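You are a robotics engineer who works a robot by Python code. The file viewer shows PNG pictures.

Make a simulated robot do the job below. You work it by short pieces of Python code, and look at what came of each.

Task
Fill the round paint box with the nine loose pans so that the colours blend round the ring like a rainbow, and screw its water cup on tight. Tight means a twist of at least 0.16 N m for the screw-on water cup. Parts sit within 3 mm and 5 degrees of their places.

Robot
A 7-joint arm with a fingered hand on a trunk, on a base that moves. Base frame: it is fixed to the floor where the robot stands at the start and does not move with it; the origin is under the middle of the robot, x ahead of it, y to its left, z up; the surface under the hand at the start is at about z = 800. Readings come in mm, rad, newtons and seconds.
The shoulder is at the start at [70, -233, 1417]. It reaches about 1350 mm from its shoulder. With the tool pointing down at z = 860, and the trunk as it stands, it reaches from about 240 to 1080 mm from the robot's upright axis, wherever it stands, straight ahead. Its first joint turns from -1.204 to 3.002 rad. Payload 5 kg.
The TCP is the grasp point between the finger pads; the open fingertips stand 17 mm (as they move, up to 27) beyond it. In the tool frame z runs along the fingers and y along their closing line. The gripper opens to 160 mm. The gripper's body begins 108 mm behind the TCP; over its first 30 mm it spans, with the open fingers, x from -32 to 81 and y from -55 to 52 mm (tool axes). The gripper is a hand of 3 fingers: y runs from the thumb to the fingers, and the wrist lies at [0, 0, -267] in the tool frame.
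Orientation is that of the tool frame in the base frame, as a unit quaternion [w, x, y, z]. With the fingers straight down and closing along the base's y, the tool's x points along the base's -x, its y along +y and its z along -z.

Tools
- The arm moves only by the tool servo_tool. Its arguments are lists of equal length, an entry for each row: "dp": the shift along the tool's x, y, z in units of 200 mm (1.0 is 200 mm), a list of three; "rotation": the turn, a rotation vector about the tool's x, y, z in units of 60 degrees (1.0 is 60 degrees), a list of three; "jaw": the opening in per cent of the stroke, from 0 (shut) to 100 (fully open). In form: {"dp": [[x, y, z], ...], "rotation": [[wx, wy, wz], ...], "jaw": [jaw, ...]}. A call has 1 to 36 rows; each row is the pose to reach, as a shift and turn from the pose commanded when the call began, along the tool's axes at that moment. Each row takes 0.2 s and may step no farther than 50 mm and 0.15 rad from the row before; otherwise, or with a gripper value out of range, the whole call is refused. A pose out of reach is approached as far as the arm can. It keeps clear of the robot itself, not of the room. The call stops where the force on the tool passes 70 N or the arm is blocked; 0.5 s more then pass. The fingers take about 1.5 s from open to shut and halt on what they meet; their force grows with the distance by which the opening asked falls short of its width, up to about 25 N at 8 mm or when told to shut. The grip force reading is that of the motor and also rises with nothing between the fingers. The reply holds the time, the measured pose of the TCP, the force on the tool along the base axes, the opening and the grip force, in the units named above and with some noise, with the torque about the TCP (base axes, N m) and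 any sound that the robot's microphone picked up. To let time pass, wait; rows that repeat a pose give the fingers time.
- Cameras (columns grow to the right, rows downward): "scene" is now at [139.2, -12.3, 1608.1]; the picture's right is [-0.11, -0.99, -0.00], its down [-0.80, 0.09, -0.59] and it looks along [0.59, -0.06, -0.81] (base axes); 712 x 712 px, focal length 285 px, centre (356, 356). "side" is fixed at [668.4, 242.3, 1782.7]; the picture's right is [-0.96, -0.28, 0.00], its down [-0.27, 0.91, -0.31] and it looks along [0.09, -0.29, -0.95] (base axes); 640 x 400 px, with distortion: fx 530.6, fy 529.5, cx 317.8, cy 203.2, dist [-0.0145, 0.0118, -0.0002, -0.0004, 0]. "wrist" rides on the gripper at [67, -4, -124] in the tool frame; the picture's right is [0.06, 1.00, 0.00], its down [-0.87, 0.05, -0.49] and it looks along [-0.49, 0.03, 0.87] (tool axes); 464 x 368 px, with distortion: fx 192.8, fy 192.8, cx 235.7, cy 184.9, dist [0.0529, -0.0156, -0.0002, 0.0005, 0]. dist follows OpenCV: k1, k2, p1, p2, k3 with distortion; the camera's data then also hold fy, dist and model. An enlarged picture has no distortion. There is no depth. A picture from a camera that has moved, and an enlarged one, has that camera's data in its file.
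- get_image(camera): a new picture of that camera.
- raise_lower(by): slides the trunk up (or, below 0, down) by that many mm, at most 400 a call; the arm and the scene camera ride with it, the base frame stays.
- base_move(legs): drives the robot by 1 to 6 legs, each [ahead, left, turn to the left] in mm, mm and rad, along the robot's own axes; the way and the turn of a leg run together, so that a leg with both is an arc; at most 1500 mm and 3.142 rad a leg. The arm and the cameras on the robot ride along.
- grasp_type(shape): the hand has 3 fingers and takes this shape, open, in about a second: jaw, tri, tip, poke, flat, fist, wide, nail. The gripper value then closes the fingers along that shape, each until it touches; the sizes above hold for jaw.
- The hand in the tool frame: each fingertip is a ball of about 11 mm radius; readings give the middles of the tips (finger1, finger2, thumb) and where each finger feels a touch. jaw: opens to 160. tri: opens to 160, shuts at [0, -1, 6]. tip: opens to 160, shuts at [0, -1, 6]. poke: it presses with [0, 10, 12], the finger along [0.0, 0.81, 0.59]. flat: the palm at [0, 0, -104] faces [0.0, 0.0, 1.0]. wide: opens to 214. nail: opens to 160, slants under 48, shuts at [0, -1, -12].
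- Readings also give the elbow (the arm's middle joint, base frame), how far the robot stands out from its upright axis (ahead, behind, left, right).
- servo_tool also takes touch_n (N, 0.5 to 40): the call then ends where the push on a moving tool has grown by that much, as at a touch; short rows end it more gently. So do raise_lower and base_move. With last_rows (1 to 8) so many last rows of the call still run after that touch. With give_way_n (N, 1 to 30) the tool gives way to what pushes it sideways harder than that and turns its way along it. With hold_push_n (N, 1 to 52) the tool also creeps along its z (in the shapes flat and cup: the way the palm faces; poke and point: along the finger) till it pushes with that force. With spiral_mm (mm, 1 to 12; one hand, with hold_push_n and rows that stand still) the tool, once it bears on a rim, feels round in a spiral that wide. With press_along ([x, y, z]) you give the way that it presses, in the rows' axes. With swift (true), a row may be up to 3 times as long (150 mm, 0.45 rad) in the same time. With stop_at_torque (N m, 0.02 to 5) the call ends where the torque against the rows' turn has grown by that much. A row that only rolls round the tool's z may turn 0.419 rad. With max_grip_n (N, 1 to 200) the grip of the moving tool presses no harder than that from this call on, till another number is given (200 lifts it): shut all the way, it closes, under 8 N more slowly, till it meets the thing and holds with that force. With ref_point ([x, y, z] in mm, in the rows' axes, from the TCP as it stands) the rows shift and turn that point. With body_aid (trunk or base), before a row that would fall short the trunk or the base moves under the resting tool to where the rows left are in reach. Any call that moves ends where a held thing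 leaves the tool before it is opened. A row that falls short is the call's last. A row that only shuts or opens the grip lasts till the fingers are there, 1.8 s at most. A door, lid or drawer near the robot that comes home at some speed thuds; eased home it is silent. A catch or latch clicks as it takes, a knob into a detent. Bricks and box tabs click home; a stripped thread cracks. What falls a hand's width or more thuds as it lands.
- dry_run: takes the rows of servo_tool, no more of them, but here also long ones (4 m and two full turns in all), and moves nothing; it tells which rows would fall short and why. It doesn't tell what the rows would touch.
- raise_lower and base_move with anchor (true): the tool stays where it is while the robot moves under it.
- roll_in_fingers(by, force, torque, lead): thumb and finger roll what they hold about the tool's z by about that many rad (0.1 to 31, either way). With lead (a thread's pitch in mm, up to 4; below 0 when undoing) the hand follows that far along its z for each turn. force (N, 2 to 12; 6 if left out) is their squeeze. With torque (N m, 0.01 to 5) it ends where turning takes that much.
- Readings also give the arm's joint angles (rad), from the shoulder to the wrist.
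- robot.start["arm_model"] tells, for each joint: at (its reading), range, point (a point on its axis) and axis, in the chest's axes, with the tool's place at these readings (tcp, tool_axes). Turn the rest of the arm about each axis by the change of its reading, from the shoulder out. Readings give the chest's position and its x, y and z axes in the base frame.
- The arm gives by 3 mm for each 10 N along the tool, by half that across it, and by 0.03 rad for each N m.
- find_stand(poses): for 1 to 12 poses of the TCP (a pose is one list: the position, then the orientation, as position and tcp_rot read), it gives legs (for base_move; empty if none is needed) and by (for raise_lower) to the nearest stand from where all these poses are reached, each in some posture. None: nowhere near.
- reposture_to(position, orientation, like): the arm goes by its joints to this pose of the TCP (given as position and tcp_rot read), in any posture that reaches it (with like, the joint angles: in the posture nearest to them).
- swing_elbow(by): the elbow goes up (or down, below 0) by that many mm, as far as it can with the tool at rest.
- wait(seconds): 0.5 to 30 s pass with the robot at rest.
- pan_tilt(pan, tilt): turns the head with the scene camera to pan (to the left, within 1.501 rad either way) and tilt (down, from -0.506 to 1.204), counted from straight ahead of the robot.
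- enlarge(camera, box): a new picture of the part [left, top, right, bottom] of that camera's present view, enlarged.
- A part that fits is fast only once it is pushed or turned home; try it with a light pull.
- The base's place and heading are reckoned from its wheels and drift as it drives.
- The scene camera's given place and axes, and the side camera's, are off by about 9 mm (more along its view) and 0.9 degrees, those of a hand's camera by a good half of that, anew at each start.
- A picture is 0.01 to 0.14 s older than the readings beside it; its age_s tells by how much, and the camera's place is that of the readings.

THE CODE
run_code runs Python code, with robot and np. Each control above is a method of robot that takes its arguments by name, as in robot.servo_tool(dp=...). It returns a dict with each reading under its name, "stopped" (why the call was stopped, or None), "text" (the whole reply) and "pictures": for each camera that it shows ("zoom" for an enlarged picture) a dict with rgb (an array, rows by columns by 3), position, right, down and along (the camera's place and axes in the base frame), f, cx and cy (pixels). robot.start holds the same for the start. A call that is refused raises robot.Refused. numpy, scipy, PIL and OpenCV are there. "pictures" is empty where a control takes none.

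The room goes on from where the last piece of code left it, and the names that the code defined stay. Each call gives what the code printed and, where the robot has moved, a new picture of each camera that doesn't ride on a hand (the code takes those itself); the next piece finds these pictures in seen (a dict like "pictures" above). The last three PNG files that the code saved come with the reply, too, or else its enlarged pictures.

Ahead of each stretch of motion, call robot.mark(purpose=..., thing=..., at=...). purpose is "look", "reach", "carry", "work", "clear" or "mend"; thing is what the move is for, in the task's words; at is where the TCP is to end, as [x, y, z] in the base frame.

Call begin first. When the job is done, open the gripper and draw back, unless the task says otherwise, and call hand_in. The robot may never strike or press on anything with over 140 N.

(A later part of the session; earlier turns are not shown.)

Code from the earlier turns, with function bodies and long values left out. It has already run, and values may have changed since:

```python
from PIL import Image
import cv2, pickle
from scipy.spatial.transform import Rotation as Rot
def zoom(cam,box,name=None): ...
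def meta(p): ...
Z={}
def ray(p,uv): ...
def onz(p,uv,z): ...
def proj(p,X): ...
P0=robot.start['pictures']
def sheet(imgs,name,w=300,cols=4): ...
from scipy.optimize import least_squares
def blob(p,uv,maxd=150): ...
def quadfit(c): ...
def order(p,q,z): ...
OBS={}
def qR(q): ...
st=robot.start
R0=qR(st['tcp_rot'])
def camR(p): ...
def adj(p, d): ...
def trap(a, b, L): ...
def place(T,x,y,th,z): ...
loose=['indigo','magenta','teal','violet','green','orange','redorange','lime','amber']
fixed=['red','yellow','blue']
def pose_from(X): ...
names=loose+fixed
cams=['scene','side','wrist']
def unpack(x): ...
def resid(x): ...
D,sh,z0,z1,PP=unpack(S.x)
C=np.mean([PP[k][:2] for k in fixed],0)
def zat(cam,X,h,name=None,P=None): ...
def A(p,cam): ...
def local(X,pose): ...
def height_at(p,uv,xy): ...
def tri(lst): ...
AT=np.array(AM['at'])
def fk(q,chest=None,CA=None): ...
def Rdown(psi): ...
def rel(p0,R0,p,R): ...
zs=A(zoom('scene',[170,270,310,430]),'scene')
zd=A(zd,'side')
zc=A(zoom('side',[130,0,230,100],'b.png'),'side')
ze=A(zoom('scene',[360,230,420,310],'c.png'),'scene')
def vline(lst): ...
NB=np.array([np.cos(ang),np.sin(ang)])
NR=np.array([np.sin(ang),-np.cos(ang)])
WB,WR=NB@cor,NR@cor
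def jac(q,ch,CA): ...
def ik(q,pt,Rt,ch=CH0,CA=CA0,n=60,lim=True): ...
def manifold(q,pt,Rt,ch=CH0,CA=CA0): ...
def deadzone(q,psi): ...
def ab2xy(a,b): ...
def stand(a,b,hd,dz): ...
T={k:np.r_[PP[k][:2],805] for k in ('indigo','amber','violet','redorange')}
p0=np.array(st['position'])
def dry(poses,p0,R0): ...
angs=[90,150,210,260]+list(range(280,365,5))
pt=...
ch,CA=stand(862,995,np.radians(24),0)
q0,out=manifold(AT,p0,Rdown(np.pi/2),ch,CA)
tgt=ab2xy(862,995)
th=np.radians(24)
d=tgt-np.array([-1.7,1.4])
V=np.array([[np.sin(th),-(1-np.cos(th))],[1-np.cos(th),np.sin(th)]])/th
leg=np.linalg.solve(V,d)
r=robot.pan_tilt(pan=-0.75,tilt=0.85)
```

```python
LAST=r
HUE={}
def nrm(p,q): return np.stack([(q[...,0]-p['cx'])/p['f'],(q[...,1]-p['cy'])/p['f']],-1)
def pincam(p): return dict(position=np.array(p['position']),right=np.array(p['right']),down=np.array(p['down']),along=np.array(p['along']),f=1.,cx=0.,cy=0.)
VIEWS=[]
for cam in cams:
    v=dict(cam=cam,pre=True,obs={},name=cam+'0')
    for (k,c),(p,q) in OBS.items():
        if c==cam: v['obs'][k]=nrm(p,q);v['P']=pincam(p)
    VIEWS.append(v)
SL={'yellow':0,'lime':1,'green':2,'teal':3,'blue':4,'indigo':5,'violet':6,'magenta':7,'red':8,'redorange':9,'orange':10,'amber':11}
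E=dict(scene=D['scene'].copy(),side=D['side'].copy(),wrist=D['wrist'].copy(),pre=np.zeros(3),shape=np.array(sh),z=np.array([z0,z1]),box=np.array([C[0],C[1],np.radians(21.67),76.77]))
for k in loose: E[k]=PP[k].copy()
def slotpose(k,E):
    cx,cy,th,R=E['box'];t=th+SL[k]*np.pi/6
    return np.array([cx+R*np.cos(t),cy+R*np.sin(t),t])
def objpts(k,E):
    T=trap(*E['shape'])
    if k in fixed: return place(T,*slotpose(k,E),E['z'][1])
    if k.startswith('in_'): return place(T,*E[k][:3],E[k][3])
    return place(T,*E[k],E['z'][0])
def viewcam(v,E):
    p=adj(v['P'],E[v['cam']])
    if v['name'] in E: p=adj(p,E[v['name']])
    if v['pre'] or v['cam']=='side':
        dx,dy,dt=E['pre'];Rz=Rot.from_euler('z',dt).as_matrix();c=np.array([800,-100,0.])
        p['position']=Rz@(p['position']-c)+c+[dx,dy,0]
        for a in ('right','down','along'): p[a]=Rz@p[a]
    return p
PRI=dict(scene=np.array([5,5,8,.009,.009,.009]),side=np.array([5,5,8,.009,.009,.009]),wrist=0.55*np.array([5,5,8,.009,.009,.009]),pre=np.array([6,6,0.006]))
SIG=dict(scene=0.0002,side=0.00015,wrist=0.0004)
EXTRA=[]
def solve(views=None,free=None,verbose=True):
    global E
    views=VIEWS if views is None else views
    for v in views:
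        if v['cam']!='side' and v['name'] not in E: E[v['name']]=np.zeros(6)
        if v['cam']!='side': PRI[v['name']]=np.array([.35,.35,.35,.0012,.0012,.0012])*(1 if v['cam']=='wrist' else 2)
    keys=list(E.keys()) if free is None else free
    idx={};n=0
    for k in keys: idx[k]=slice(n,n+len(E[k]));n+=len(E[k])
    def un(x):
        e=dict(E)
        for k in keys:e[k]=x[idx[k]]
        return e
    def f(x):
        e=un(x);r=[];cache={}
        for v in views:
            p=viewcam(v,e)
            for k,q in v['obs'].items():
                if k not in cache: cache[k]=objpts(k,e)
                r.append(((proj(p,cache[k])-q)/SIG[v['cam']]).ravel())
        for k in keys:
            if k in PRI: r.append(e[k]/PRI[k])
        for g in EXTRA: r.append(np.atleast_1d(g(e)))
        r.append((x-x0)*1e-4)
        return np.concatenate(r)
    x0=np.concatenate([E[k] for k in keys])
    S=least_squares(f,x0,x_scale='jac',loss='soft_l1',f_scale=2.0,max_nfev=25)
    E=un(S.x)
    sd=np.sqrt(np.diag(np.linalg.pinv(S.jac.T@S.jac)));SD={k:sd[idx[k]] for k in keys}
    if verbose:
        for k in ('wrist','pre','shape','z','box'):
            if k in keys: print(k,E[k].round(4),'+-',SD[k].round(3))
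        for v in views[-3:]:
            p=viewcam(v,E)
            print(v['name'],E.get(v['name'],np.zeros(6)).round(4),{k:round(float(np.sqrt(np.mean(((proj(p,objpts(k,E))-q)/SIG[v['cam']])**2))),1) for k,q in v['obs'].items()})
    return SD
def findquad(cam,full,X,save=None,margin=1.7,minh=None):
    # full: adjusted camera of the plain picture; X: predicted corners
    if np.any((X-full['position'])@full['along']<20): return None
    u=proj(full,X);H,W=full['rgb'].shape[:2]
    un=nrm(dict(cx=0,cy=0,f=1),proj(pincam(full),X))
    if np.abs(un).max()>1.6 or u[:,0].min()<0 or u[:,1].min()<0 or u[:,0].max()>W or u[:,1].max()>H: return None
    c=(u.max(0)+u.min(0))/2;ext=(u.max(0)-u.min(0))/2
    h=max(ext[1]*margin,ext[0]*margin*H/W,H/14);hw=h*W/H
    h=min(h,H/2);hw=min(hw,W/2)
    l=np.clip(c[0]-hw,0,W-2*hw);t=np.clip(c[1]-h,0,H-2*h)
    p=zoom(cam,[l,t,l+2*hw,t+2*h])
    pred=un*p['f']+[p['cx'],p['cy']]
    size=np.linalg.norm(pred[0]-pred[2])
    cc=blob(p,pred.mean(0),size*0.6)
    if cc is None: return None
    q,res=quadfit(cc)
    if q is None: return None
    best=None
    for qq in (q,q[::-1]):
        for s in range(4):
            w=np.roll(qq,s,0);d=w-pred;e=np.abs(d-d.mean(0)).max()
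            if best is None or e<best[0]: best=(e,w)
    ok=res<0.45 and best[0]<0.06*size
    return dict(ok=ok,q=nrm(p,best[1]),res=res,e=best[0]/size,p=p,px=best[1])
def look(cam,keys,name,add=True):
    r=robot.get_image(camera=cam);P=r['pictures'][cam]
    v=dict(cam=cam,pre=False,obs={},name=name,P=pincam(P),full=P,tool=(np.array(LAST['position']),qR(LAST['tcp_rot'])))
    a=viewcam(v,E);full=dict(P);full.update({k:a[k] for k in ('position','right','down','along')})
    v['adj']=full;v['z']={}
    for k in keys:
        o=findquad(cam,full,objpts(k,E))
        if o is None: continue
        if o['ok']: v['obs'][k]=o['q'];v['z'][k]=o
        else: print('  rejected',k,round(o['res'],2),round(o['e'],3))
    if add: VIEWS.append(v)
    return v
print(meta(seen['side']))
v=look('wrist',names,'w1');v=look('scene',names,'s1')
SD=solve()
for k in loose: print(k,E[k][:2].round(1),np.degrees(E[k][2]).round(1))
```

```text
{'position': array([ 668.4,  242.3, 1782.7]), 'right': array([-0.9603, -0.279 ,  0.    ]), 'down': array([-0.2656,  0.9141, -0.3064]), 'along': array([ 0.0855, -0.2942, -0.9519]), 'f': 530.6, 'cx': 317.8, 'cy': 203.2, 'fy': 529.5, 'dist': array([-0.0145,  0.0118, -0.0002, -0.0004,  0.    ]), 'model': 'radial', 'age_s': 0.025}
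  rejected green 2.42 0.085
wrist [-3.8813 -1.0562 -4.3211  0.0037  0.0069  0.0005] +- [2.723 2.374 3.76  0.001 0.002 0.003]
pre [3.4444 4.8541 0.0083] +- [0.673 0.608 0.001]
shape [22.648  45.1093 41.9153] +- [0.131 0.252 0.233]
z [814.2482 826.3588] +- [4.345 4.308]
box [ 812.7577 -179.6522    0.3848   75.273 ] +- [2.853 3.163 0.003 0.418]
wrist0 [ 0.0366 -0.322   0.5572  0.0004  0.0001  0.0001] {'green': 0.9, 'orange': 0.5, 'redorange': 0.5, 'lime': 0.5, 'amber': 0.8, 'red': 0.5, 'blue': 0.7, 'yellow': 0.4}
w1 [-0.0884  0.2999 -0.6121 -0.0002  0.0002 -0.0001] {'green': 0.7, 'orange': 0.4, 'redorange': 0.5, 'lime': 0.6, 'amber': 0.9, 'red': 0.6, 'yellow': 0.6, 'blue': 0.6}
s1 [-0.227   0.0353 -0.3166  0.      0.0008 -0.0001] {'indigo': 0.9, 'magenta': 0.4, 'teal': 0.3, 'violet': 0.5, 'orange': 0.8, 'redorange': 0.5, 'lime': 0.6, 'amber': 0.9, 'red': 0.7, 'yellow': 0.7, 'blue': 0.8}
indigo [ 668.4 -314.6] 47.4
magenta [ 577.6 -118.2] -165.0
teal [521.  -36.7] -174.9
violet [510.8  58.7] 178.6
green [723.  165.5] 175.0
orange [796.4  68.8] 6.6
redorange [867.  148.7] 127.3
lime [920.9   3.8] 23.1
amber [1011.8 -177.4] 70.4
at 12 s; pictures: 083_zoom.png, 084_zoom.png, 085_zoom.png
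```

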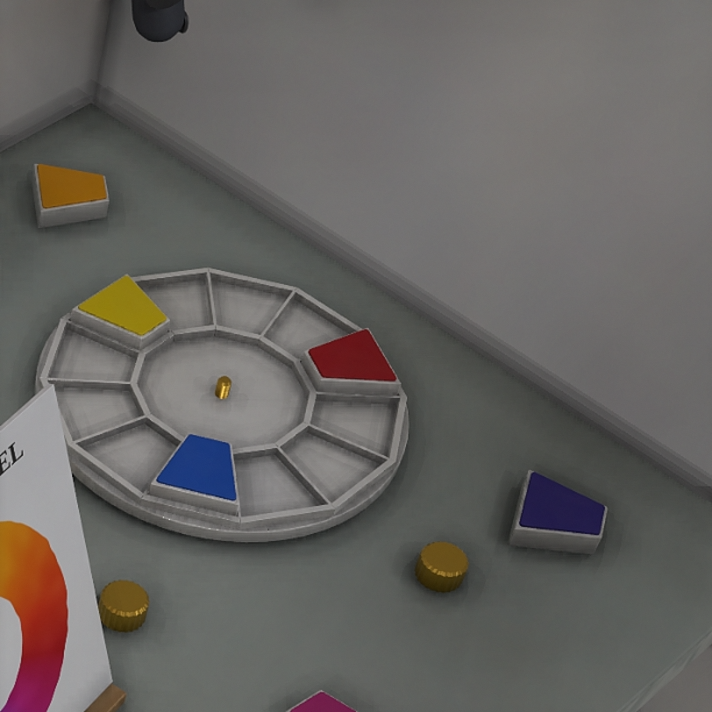

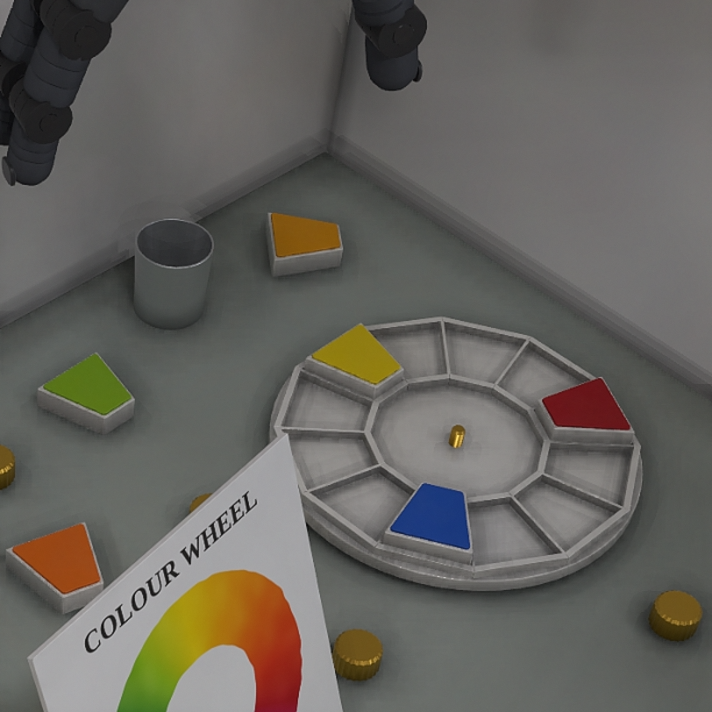

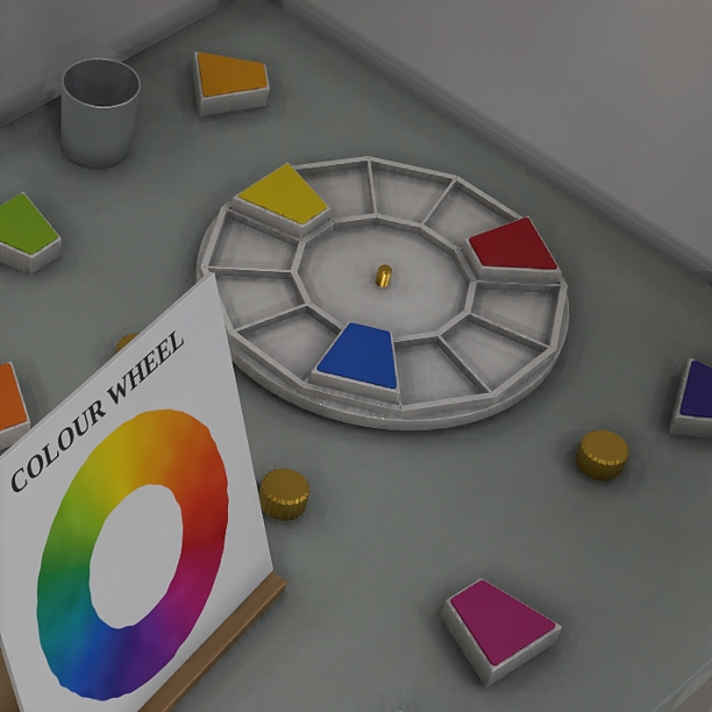

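```python
from scipy.spatial import cKDTree
from scipy.interpolate import PchipInterpolator
def recam(p,cam,name,already=False,pre=True):
    q=dict(p)
    if already: q.update({k:P0[cam][k] for k in ('position','right','down','along')})
    return viewcam(dict(cam=cam,pre=pre,name=name,P=q),E)
def build_obst():
    global OB,OBN,TREE,NB,NR,WB,WR,CUP,ZT
    ZT=E['z'][0]-16
    s=lambda p,a=True:recam(p,'scene','scene0',a); d=lambda p,a=True:recam(p,'side','side0',a)
    S0=recam(P0['scene'],'scene','scene0');D0=recam(P0['side'],'side','side0')
    cor,e=vline([(s(ze),(337,5)),(s(ze),(300,300)),(d(zc),(180,5)),(d(zc),(270,210))])
    tc=onz(d(zc),(313,304),ZT);be=onz(d(zd),(17,390),ZT);dd=be-tc;ang=np.arctan2(dd[1],dd[0])-np.pi/2
    NB=np.array([np.cos(ang),np.sin(ang)]);NR=np.array([np.sin(ang),-np.cos(ang)]);WB,WR=NB@cor,NR@cor
    pts=[];nm=[]
    def quad(a,b,c,d_,n):
        for u in np.linspace(0,1,40):
            for w in np.linspace(0,1,40):
                pts.append((a*(1-u)+b*u)*(1-w)+(d_*(1-u)+c*u)*w);nm.append(n)
    L=np.r_[-NR,0]
    for n,a,b in (('glass',(353,105),(53,192)),('frame',(376,162),(176,184)),('cherry',(394,330),(352,234)),('ice',(438,447),(537,220))):
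        X,_=tri([(s(zs),a),(d(zd),b)]);Xb=np.r_[X[:2]-5*NB,ZT];quad(X,X+160*L,Xb+160*L,Xb,n)
    tl,_=tri([(s(zs),(481,410)),(d(zd),(539,159))]);tr,_=tri([(S0,(260+248/712*190,270+236/712*190)),(D0,(336,209))])
    bs=onz(D0,np.array([(323,237),(345,333),(392,322),(366,228.)]),ZT+10)
    quad(tl,tr,bs[3],bs[2],'card');quad(*bs,'cardbase')
    CUP,_=tri([(s(Z['s_cup'],False),(228,313)),(d(Z['side_cup'],False),(265,175))])
    for t in np.linspace(0,6.28,40):
        for z in np.linspace(ZT,CUP[2],8): pts.append(np.r_[CUP[:2]+24.5*np.array([np.cos(t),np.sin(t)]),z]);nm.append('cup')
    for kx in onz(D0,np.array([(385,132),(346,207),(283,206),(226,245.)]),ZT+16):
        for t in np.linspace(0,6.28,20): pts.append(np.r_[kx[:2]+13*np.array([np.cos(t),np.sin(t)]),ZT+18]);nm.append('knob')
    OB=np.array(pts);OBN=np.array(nm);print('card',tl.round(),tr.round(),'cup',CUP.round(1),'walls',WB,WR,np.degrees(ang))
build_obst()
def boxd(X,lo,hi):
    return np.linalg.norm(np.maximum(np.maximum(np.array(lo)-X,X-np.array(hi)),0),axis=1)
def parts(w):
    return dict(body=([-35,-57,-190],[35,57,-100]),cam=([30,-20,-150],[85,12,-105]),wrist=([-42,-42,-380],[42,42,-190]),
      upper=([-28,-max(57,w/2+36),-104],[28,max(57,w/2+36),-25]),tips=([-27,-w/2-24,-25],[27,w/2+24,27]))
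def clearance(p,R,w,ignore=()):
    k=~np.isin(OBN,ignore);X=(OB[k]-p)@R;best=(1e9,'')
    for n,(lo,hi) in parts(w).items():
        d=boxd(X,lo,hi);i=d.argmin()
        if d[i]<best[0]:best=(d[i],n+'-'+OBN[k][i])
        cs=np.array([[a,b,c] for a in (lo[0],hi[0]) for b in (lo[1],hi[1]) for c in (lo[2],hi[2])])
        if n=='wrist': cs=np.array([[45*np.cos(t),45*np.sin(t),c] for t in np.linspace(0,6.28,24) for c in (lo[2],hi[2])])
        cs=cs@R.T+p
        for dd,nn in ((WB-(cs[:,:2]@NB).max(),'backwall'),(WR-(cs[:,:2]@NR).max(),'rightwall')):
            if dd<best[0]:best=(dd,n+'-'+nn)
    return best
def yawof(R): return np.arctan2(R[1,1],R[0,1])
def curyaw():
    y=yawof(qR(LAST['tcp_rot']));j7=LAST['joint angles'][6]
    ref=np.radians(125)-j7
    return y+2*np.pi*np.round((ref-y)/(2*np.pi))
def path(way,yaw0,yaw1,w0,w1,vmax=42,rmax=0.135,yawspan=(0,1),jawspan=(0,1),nmin=3,rad=45):
    # way: list of points; corners rounded; returns rows (p,yaw,width)
    way=[np.array(x,float) for x in way];pts=[way[0]]
    for i in range(1,len(way)-1):
        a,b,c=way[i-1:i+2];l1=np.linalg.norm(b-a);l2=np.linalg.norm(c-b)
        r1=min(rad,l1*(0.6 if i==1 else 0.5));r2=min(rad,l2*(0.6 if i==len(way)-2 else 0.5))
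        s=b+(a-b)/l1*r1;e=b+(c-b)/l2*r2
        for t in np.linspace(0,1,15): pts.append((1-t)**2*s+2*t*(1-t)*b+t*t*e)
    pts.append(way[-1]);pts=np.array(pts)
    s=np.r_[0,np.cumsum(np.linalg.norm(np.diff(pts,axis=0),axis=1)+1e-9)];Ltot=s[-1]
    u=np.linspace(0,1,600);Pu=np.stack([np.interp(u*Ltot,s,pts[:,i]) for i in range(3)],1)
    def ramp(sp):
        x=np.clip((u-sp[0])/(sp[1]-sp[0]),0,1);return 0.5*x+0.5*(3*x*x-2*x**3)
    Y=yaw0+(yaw1-yaw0)*ramp(yawspan);Wd=w0+(w1-w0)*ramp(jawspan)
    cost=np.maximum(Ltot/599/vmax,np.abs(np.diff(Y))/rmax);c=np.r_[0,np.cumsum(cost)]
    n=int(max(nmin,np.ceil(c[-1]+1.6)));n=min(n,36)
    st_=np.ones(n)
    if n>=4: st_[0]=st_[-1]=0.4;st_[1]=st_[-2]=0.8
    else: st_[-1]=0.5
    tt=np.cumsum(st_)/st_.sum()*c[-1]
    return [(np.array([np.interp(t,c,Pu[:,i]) for i in range(3)]),np.interp(t,c,Y),np.interp(t,c,Wd)) for t in tt]
def check(rows,ignore=(),w=None):
    cl=[clearance(p,Rdown(y),w or max(ww,45),ignore) for p,y,ww in rows];i=int(np.argmin([c[0] for c in cl]))
    print('rows',len(rows),'min clearance',round(cl[i][0],1),cl[i][1],'row',i,rows[i][0].round())
    return cl[i][0]
def toargs(rows,base=None):
    p0,R0=base if base is not None else (np.array(LAST['position']),qR(LAST['tcp_rot']))
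    dp=[];ro=[];prev=np.zeros(3)
    for p,y,w in rows:
        R=Rdown(y) if np.isscalar(y) else y
        dp.append([float(a) for a in R0.T@(p-p0)/200]);v=Rot.from_matrix(R0.T@R).as_rotvec();n=np.linalg.norm(v)
        if n>1e-6:
            alt=v/n*(n-2*np.pi)
            if np.linalg.norm(alt-prev)<np.linalg.norm(v-prev): v=alt
        prev=v;ro.append([float(a) for a in v/(np.pi/3)])
    return dict(dp=dp,rotation=ro,jaw=[float(np.clip(w/1.6,0,100)) for p,y,w in rows])
def show(r):
    e=np.array(r['elbow']);R=qR(r['tcp_rot'])
    print('t',r['clock'],'pos',r['position'],'yaw',round(np.degrees(curyaw()),2),'tilt',R[:2,2].round(4),'F',r['force'],'T',r['torque'],'w',r['gripper_width'],'g',r['grip_force'],'\n  tips',r['fingertips'],'q',r['joint angles'],'elbow wall',round(WR-NR@e[:2]),round(WB-NB@e[:2]),'z',e[2],'stop',r['stopped'])
    known={'stopped','text','clock','position','tcp_rot','force','torque','gripper_width','grip_force','shape','fingertips','joint angles','elbow','trunk travel left (down, up)','robot x, y, heading','stands out','chest position','chest axes','head pan, tilt','pictures'}
    ex={k:v for k,v in r.items() if k not in known}
    if ex: print('  ',ex)
def go(rows,base=None,**kw):
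    global LAST
    LAST=robot.servo_tool(**toargs(rows,base),**kw);show(LAST);return LAST
def here(): return np.array(LAST['position'])
hov=np.r_[E['orange'][:2],ZT+80]
rows=path([here(),hov+[0,0,60],hov],curyaw(),E['orange'][2],160,64,jawspan=(0,0.6),yawspan=(0.1,0.95))
check(rows);print(robot.dry_run(**toargs(rows))['text'])
for k in loose:
    print(k,clearance(np.r_[E[k][:2],ZT+25],Rdown(E[k][2]),64),clearance(np.r_[slotpose(k,E)[:2],ZT+38],Rdown(slotpose(k,E)[2]),60))
```

```text
card [613. 160. 975.] [701.   2. 975.] cup [991.7 -74.8 848.2] walls 953.5983479484148 626.702754026929 20.886865644304496
rows 14 min clearance 38.9 tips-card row 5 [798.  44. 999.]
every row is in reach
fingertips at the last pose, as now bent (base frame): [[883.0, 95.0, 873.0], [886.0, 65.0, 873.0], [704.0, 59.0, 874.0]]
indigo (np.float64(22.86499335483755), 'tips-knob') (np.float64(35.182297153708625), 'tips-knob')
magenta (np.float64(51.88807995727457), 'tips-card') (np.float64(49.331509569725306), 'tips-knob')
teal (np.float64(48.08877197484574), 'tips-card') (np.float64(18.411931636284052), 'tips-knob')
violet (np.float64(9.527574755709622), 'tips-cardbase') (np.float64(19.270288970931674), 'tips-knob')
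green (np.float64(18.41861454493174), 'tips-cardbase') (np.float64(10.832784692775505), 'tips-knob')
orange (np.float64(21.15862855081801), 'tips-knob') (np.float64(33.709106281846175), 'upper-rightwall')
redorange (np.float64(0.0), 'tips-knob') (np.float64(27.278044603565718), 'upper-rightwall')
lime (np.float64(22.878294753245427), 'upper-backwall') (np.float64(48.13692943960706), 'upper-cup')
amber (np.float64(6.101118866513957), 'upper-backwall') (np.float64(74.62463688091236), 'body-rightwall')
at 12 s; pictures: scene, side
```

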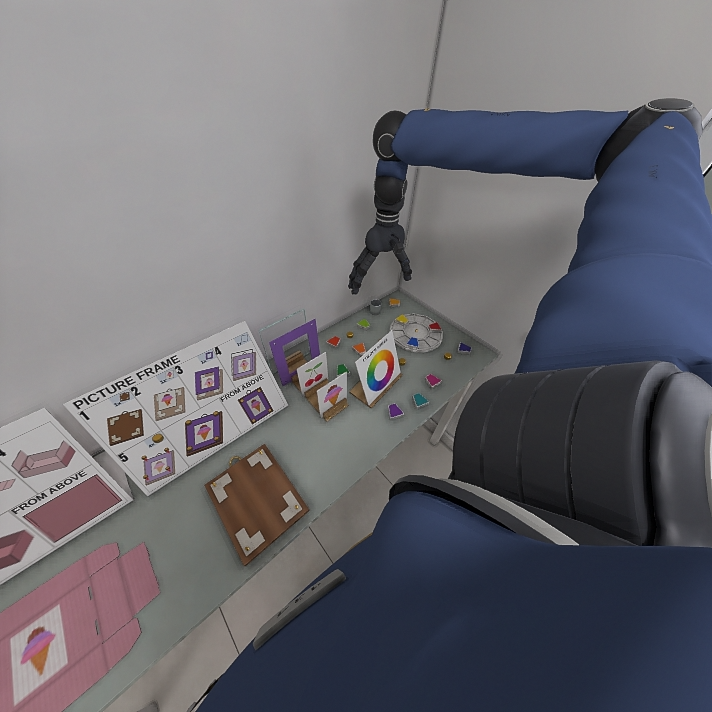

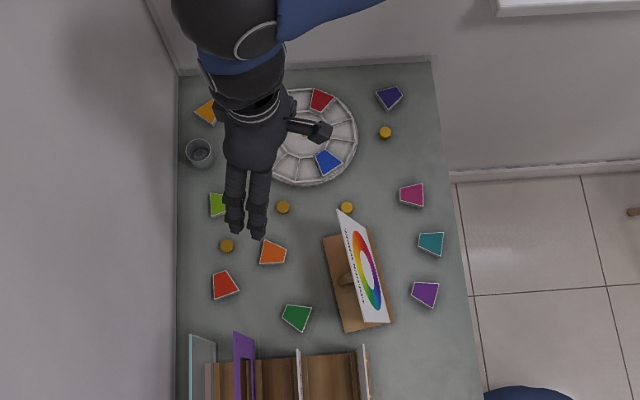

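```python
robot.mark(purpose='reach',thing='orange pan',at=[float(E['orange'][0]),float(E['orange'][1]),float(ZT+25)])
hov=np.r_[E['orange'][:2],ZT+70]
rows=path([here(),hov+[0,0,80],hov],curyaw(),E['orange'][2],160,64,jawspan=(0,0.5),yawspan=(0.1,0.9));check(rows)
go(rows);print(hov,np.degrees(E['orange'][2]))
v=look('wrist',names,'w2');SD=solve()
for k in loose: print(k,E[k][:2].round(1),np.degrees(E[k][2]).round(1))
Image.fromarray(v['full']['rgb']).resize((928,736),Image.BICUBIC).save('a.png')
zoom('wrist',[135,105,335,265],'b.png');
```

```text
rows 14 min clearance 32.8 tips-knob row 13 [796.  69. 868.]
t 16.3 pos [795.1, 72.0, 871.2] yaw 6.65 tilt [ 0.0017 -0.0042] F [0.5, 0.6, -0.2] T [0.01, -0.01, -0.03] w 64.3 g 0.1 
  tips [[14.9, 42.7, 6.3], [-14.6, 41.7, 6.0], [-0.1, -43.6, 5.3]] q [1.67, 1.237, -2.119, 1.745, -1.121, -0.056, 2.361] elbow wall 243 529 z 1424.4 stop None
   {"joints allow a turn about the tool's z of": [0.698, -5.411]}
[796.41105867  68.79454667 868.2481677 ] 6.590732839299892
  rejected lime 0.4 0.507
  rejected amber 0.33 0.371
wrist [-6.0014 -0.9176 -3.7053  0.0053  0.0072  0.0003] +- [0.555 1.704 2.937 0.001 0.002 0.003]
pre [3.1537 4.8354 0.0076] +- [0.627 0.593 0.001]
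shape [22.5749 44.9488 41.707 ] +- [0.06  0.103 0.093]
z [816.0185 827.9868] +- [3.425 3.424]
box [ 812.4509 -180.8379    0.3846   74.893 ] +- [0.873 0.701 0.003 0.162]
w1 [-0.0429  0.283  -0.7462 -0.001  -0.0002  0.0003] {'green': 0.8, 'orange': 0.5, 'redorange': 0.5, 'lime': 0.7, 'amber': 0.8, 'red': 0.6, 'yellow': 0.6, 'blue': 0.8}
s1 [-0.0733 -0.1081  0.0462  0.      0.0011  0.0001] {'indigo': 0.9, 'magenta': 0.4, 'teal': 0.4, 'violet': 0.6, 'orange': 0.8, 'redorange': 0.4, 'lime': 0.5, 'amber': 0.9, 'red': 0.7, 'yellow': 0.6, 'blue': 0.9}
w2 [-0.0245 -0.0766  0.078   0.0021  0.0005 -0.0001] {'orange': 0.8, 'redorange': 0.7, 'red': 3.3, 'yellow': 2.7, 'blue': 2.3}
indigo [ 668.8 -315. ] 47.4
magenta [ 578.5 -119.6] -165.1
teal [522.2 -38.6] -174.9
violet [512.2  56.3] 178.6
green [723.2 162.6] 175.0
orange [796.2  66.3] 6.6
redorange [866.5 145.8] 127.3
lime [920.    1.6] 23.1
amber [1010.3 -178.6] 70.4
at 16 s; pictures: scene, side, a.png, b.png
```

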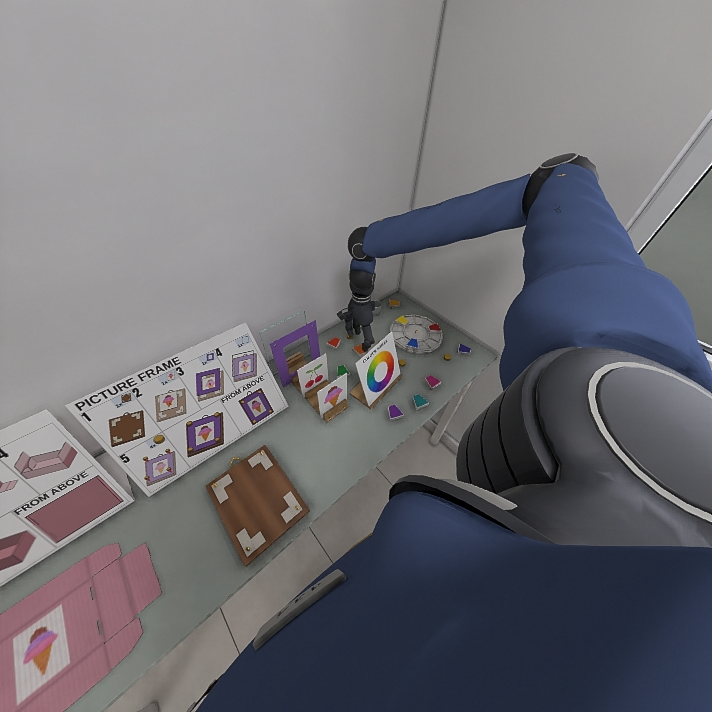

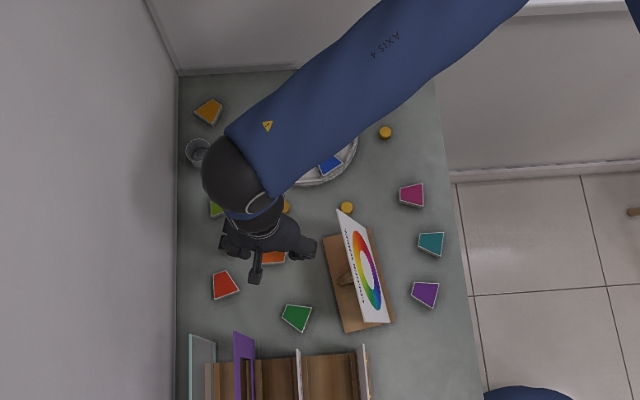

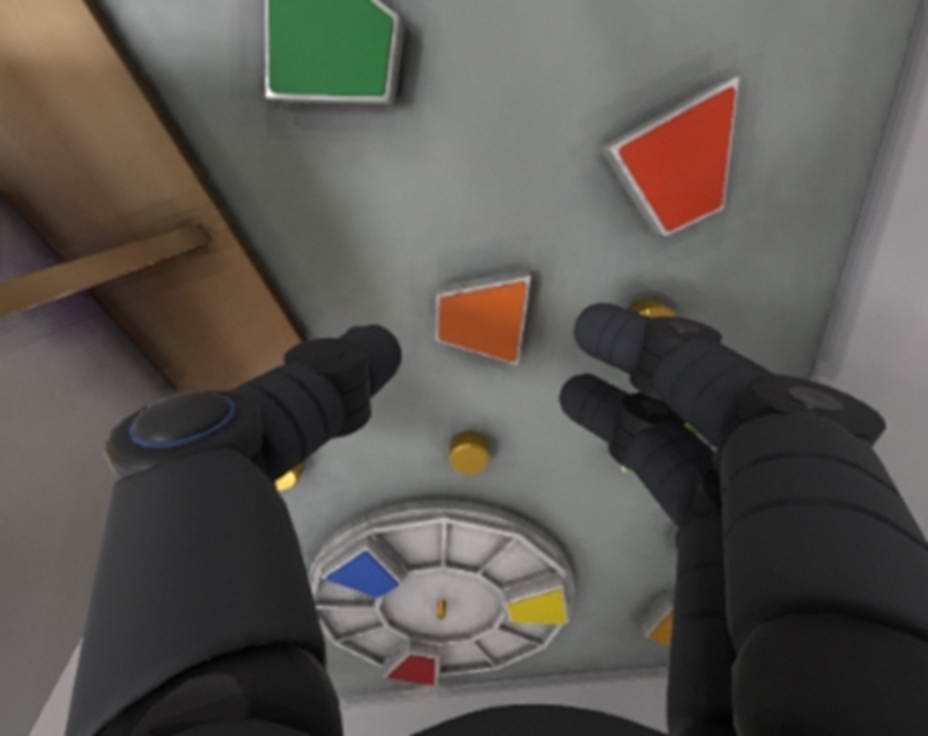

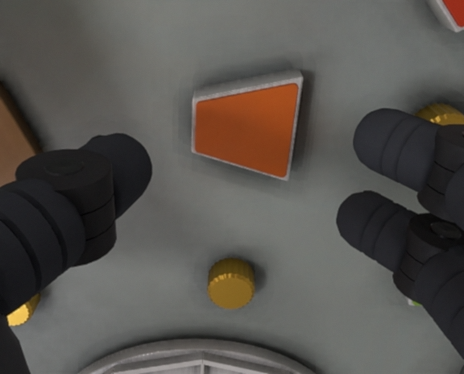

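```python
for i in range(3):
    rr=robot.get_image(camera='wrist');print(meta(rr['pictures']['wrist'])['position'],rr['pictures']['wrist']['along'],rr.get('position'),rr.get('clock'))
print(rr['text'])
# nominal camera in tool frame
for vv in VIEWS:
    if vv['cam']=='wrist':
        tp,tR=vv.get('tool',(p0,R0));print(tR.T@(vv['P']['position']-tp),(tR.T@camR(vv['P'])).T.round(4).ravel())
E['t']=np.array([0.6]);PRI['t']=np.array([2.0])
def appar(X,p,t):
    c=p['position'];e=np.roll(X,-1,0)[:,:2]-X[:,:2];n=np.c_[e[:,1],-e[:,0]];n/=np.linalg.norm(n,axis=1,keepdims=True)
    d=np.sum(n*(c[:2]-X[:,:2]),1);o=np.sum(n*X[:,:2],1)+np.maximum(d,0)*t/(c[2]-X[0,2]+t)
    n0=np.roll(n,1,0);o0=np.roll(o,1);det=n0[:,0]*n[:,1]-n0[:,1]*n[:,0]
    return np.c_[(o0*n[:,1]-o*n0[:,1])/det,(n0[:,0]*o-n[:,0]*o0)/det,X[:,2]]
def solve(views=None,free=None,verbose=True):
    global E
    views=VIEWS if views is None else views
    for v in views:
        if v['cam']!='side' and v['name'] not in E: E[v['name']]=np.zeros(6)
        if v['cam']!='side': PRI[v['name']]=np.array([.35,.35,.35,.0012,.0012,.0012])*(1 if v['cam']=='wrist' else 2)
    keys=list(E.keys()) if free is None else free
    idx={};n=0
    for k in keys: idx[k]=slice(n,n+len(E[k]));n+=len(E[k])
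    def un(x):
        e=dict(E)
        for k in keys:e[k]=x[idx[k]]
        return e
    def vres(v,e):
        p=viewcam(v,e)
        return np.concatenate([((proj(p,appar(objpts(k,e),p,e['t'][0]))-q)/SIG[v['cam']]).ravel() for k,q in v['obs'].items()]+[np.zeros(0)])
    def rest(x,e):
        return np.concatenate([e[k]/PRI[k] for k in keys if k in PRI]+[np.atleast_1d(g(e)) for g in EXTRA]+[(x-x0)*1e-4])
    def f(x):
        e=un(x);return np.concatenate([vres(v,e) for v in views]+[rest(x,e)])
    def dep(v,k):
        return k in (v['cam'],v['name'],'shape','z','t') or (k=='pre' and (v['pre'] or v['cam']=='side')) or k in v['obs'] or (k=='box' and any(a in v['obs'] for a in fixed))
    def jf(x):
        e=un(x);b=[vres(v,e) for v in views]+[rest(x,e)];off=np.cumsum([0]+[len(a) for a in b]);J=np.zeros((off[-1],len(x)))
        for k in keys:
            for j in range(idx[k].start,idx[k].stop):
                h=1e-5;x2=x.copy();x2[j]+=h;e2=un(x2)
                for i,v in enumerate(views):
                    if dep(v,k): J[off[i]:off[i+1],j]=(vres(v,e2)-b[i])/h
                J[off[-2]:,j]=(rest(x2,e2)-b[-1])/h
        return J
    x0=np.concatenate([E[k] for k in keys])
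    S=least_squares(f,x0,jac=jf,x_scale='jac',loss='soft_l1',f_scale=2.0,max_nfev=15)
    E=un(S.x)
    sd=np.sqrt(np.diag(np.linalg.pinv(S.jac.T@S.jac)));SD={k:sd[idx[k]] for k in keys}
    if verbose:
        for k in ('wrist','pre','shape','z','box','t'):
            if k in keys: print(k,E[k].round(4),'+-',SD[k].round(3))
        for v in views[-verbose:]:
            rr=vres(v,E).reshape(-1,8)
            print(v['name'],E.get(v['name'],np.zeros(6)).round(4),{k:round(float(np.sqrt(np.mean(a**2))),1) for k,a in zip(v['obs'],rr)})
    return SD
SD=solve(verbose=6)
def overlay_tips(v,box,name):
    p=zoom('wrist',box);a=viewcam(v,E);q=dict(p);q.update({k:a[k] for k in ('position','right','down','along')})
    S=3;im=cv2.resize(np.clip((p['rgb']/255.)**0.6*255,0,255).astype(np.uint8),None,fx=S,fy=S,interpolation=cv2.INTER_CUBIC)
    tp,tR=v['tool']
    for t in LAST['fingertips']:
        c=tp+tR@np.array(t);d=c-q['position'];L=np.linalg.norm(d);d/=L;u=np.cross(d,[0,0,1]);u/=np.linalg.norm(u);w=np.cross(d,u)
        rr=11;cc=c-d*rr*rr/L;r2=rr*np.sqrt(1-rr*rr/L/L)
        for th in np.linspace(0,6.28,60):
            x=proj(q,cc+r2*(np.cos(th)*u+np.sin(th)*w))*S;cv2.circle(im,(int(x[0]),int(x[1])),1,(0,255,0),-1)
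    Image.fromarray(im).save(name);return p
Z['tips']=overlay_tips(v,[150,120,330,240],'a.png')
```

```text
[783.4 137.1 994.6] [ 0.0891 -0.4904 -0.867 ] None None
[783.4 137.1 994.6] [ 0.0891 -0.4904 -0.867 ] None None
[783.4 137.1 994.6] [ 0.0891 -0.4904 -0.867 ] None None
taken
[  67.54726515   -3.6        -123.56515273] [ 0.0622  0.9981 -0.0014 -0.8685  0.0534 -0.4927 -0.4916  0.0318  0.8702]
[  66.04486091   -3.74486091 -122.36091028] [ 0.0626  0.998   0.0002 -0.8697  0.0546 -0.4907 -0.4897  0.0305  0.8714]
[  65.48338657   -3.94155367 -123.68852104] [ 0.0614  0.9981 -0.0005 -0.8675  0.0532 -0.4945 -0.4937  0.0307  0.8692]
wrist [-5.7306 -0.8374 -3.7551  0.005   0.0064 -0.    ] +- [0.544 1.708 2.945 0.001 0.002 0.003]
pre [3.1498 4.8887 0.0077] +- [0.622 0.584 0.001]
shape [22.3165 44.5213 41.4383] +- [0.061 0.106 0.094]
z [816.6533 828.6676] +- [3.434 3.432]
box [ 812.5984 -180.9296    0.3848   74.9006] +- [0.866 0.699 0.003 0.161]
t [0.8728] +- [0.057]
scene0 [ 0.0003 -0.0063  0.0692  0.0001  0.     -0.0005] {'indigo': 0.1, 'magenta': 0.3, 'teal': 0.2, 'violet': 0.2, 'redorange': 0.3, 'lime': 0.4, 'amber': 0.4, 'red': 0.3, 'blue': 0.2, 'yellow': 0.4}
side0 [0. 0. 0. 0. 0. 0.] {'indigo': 0.4, 'magenta': 0.4, 'teal': 0.3, 'violet': 0.3, 'green': 0.2, 'orange': 0.5, 'redorange': 0.6, 'red': 0.3, 'blue': 0.3}
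wrist0 [-0.0023 -0.2103  0.5133 -0.0003 -0.0001 -0.0002] {'green': 0.8, 'orange': 0.4, 'redorange': 0.4, 'lime': 0.5, 'amber': 0.4, 'red': 0.4, 'blue': 0.4, 'yellow': 0.4}
w1 [-0.0397  0.2837 -0.7633 -0.0009 -0.0002  0.0001] {'green': 0.7, 'orange': 0.4, 'redorange': 0.2, 'lime': 0.4, 'amber': 0.4, 'red': 0.3, 'yellow': 0.5, 'blue': 0.4}
s1 [-0.0652 -0.1303  0.0253 -0.      0.0011  0.0001] {'indigo': 0.7, 'magenta': 0.3, 'teal': 0.6, 'violet': 0.6, 'orange': 0.3, 'redorange': 0.5, 'lime': 0.3, 'amber': 0.4, 'red': 0.3, 'yellow': 0.3, 'blue': 0.8}
w2 [-0.0223 -0.0755  0.0803  0.0017  0.0006  0.0001] {'orange': 1.1, 'redorange': 0.7, 'red': 0.7, 'yellow': 0.6, 'blue': 0.5}
at 16 s; pictures: a.png
```

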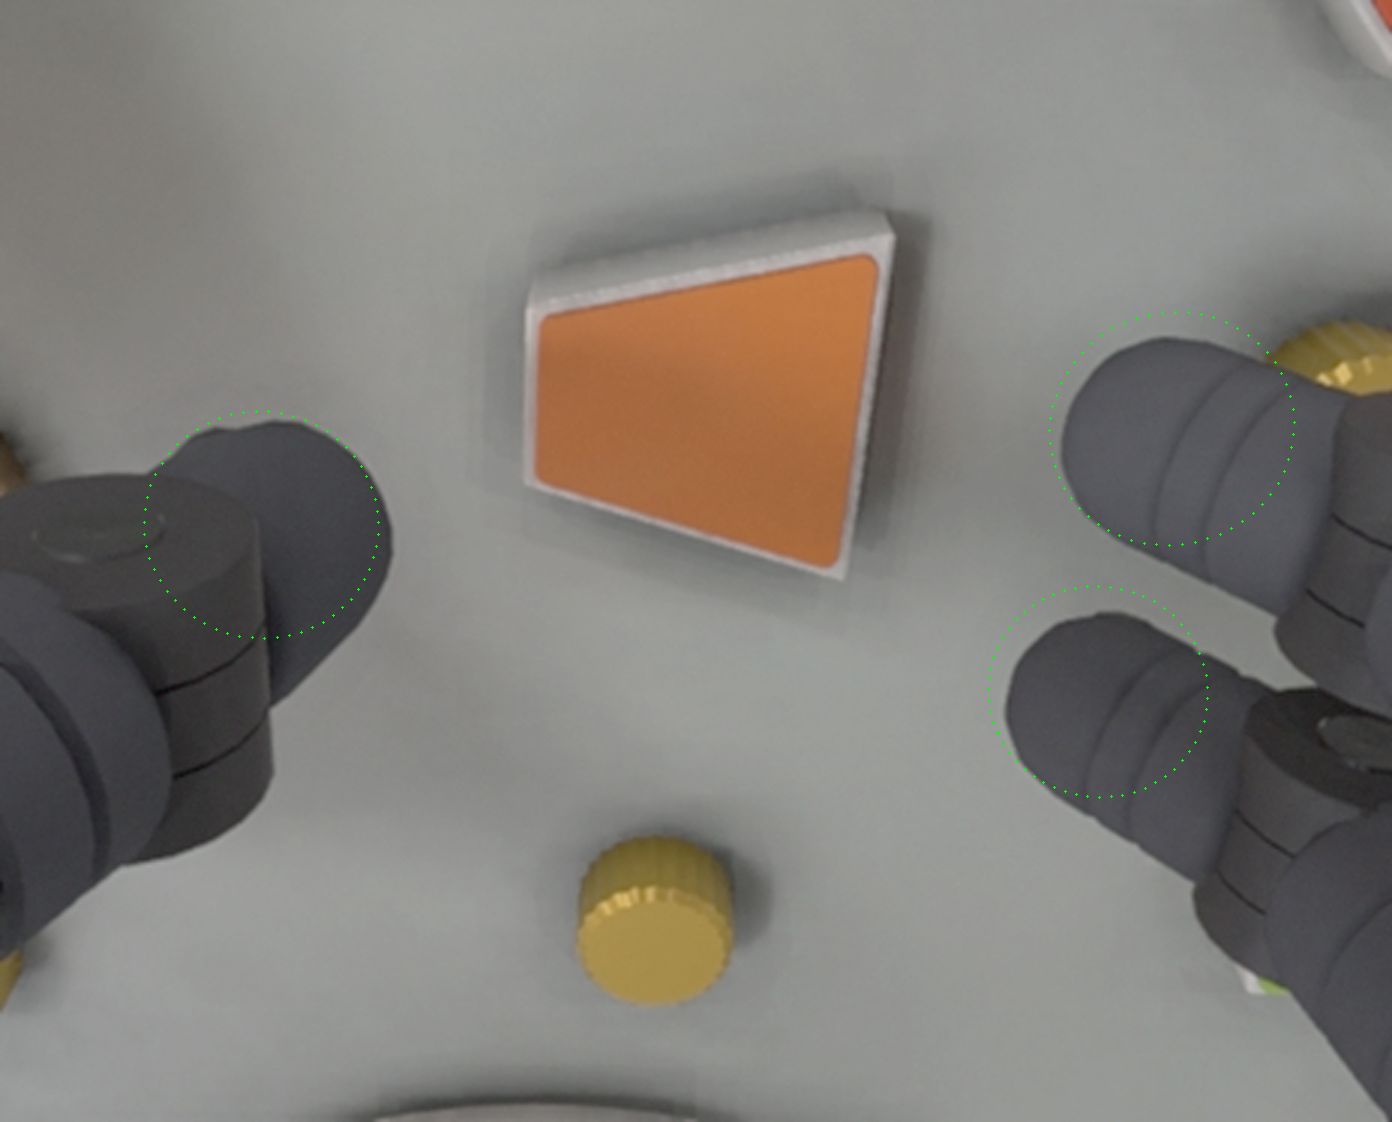

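```python
MS=[]
def addmount(P,rd): 
    tp,tR=np.array(rd[0]),rd[1];MS.append((tR.T@(P['position']-tp),tR.T@camR(P)))
for vv in VIEWS:
    if vv['cam']=='wrist': addmount(vv['P'],vv.get('tool',(p0,R0)))
def mount():
    return np.mean([m[0] for m in MS]+[np.array([67,-4,-124.])]*3,0),Rot.from_matrix([m[1] for m in MS]).mean().as_matrix()
def toolpose(v):
    p=adj(v['P'],E.get(v['name'],np.zeros(6)));mt,mR=mount();R=camR(p)@mR.T;R=Rot.from_matrix(R).as_matrix()
    return p['position']-R@mt,R
tp,tR=toolpose(v);print(tp,tR[:,2],np.degrees(yawof(tR)))
k='orange';ZT=800.0
tgt=np.r_[E[k][:2],ZT+13]
rows=[(np.r_[tgt[:2],z],E[k][2],62) for z in (860,848,838,830,824,820,818,816.5,815,813.5)]
rows.append((rows[-1][0]+[0,0,1.5],E[k][2],62))
go(rows,base=(tp,tR),touch_n=2,last_rows=1);print(LAST['text'])
v=look('wrist',['orange','redorange'],'w3');addmount(v['P'],v['tool']);SD=solve()
tp,tR=toolpose(v);print(tp,tR[:,2],np.degrees(yawof(tR)),E[k])
overlay_tips(v,[150,120,330,240],'a.png');
```

```text
[795.19032266  70.77333193 871.21628001] [ 0.0022112  -0.00454303 -0.99998724] 6.6214472869127965
t 19.7 pos [795.8, 66.5, 820.2] yaw 6.49 tilt [-0.0046  0.0068] F [0.7, -0.2, -0.1] T [0.03, -0.05, 0.02] w 62.6 g 0.1 
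  tips [[15.1, 41.6, 6.5], [-14.6, 41.7, 6.0], [-0.7, -43.3, 5.7]] q [1.578, 1.215, -2.115, 1.686, -1.033, -0.056, 2.328] elbow wall 248 518 z 1408.7 stop None
   {"joints allow a turn about the tool's z of": [0.698, -5.411], 'a touch in row 8; it went on from row 11': ''}
clock: 19.7
position: [795.8, 66.5, 820.2]
tcp_rot: [-0.004, 0.666, 0.746, 0.001]
force: [0.7, -0.2, -0.1]
torque: [0.03, -0.05, 0.02]
gripper_width: 62.6
grip_force: 0.1
shape: jaw
fingertips: [[15.1, 41.6, 6.5], [-14.6, 41.7, 6.0], [-0.7, -43.3, 5.7]]
joint angles: [1.578, 1.215, -2.115, 1.686, -1.033, -0.056, 2.328]
elbow: [541.8, -198.9, 1408.7]
joints allow a turn about the tool's z of: [0.698, -5.411]
a touch in row 8; it went on from row 11
trunk travel left (down, up): [-813.0, 127.0]
robot x, y, heading: [-34.2, 365.6, 0.412]
stands out: [725.0, 280.0, 280.0, 845.0]
chest position: [-24.1, 359.4, 1421.9]
chest axes: [[0.9146, 0.4043, -0.0034], [-0.4042, 0.9146, 0.0061], [0.0056, -0.0042, 1.0]]
head pan, tilt: [-0.75, 0.848]
wrist [-5.5675 -0.4718 -3.9601  0.0043  0.0067  0.    ] +- [0.508 1.692 2.936 0.001 0.002 0.003]
pre [3.1706 4.9165 0.0078] +- [0.619 0.582 0.001]
shape [22.2966 44.5351 41.3904] +- [0.053 0.089 0.078]
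z [817.2503 829.2538] +- [3.395 3.396]
box [ 812.9529 -180.5512    0.3849   74.8554] +- [0.837 0.607 0.003 0.133]
t [0.8803] +- [0.055]
w3 [-0.1399  0.225   0.2717 -0.0013  0.0003  0.0006] {'orange': 1.1, 'redorange': 1.5}
[795.9119459   66.12829163 820.9111079 ] [-0.00514323  0.00700776 -0.99996222] 6.5492975298727005 [796.61988538  66.43189679   0.1144862 ]
at 20 s; pictures: scene, side, a.png
```

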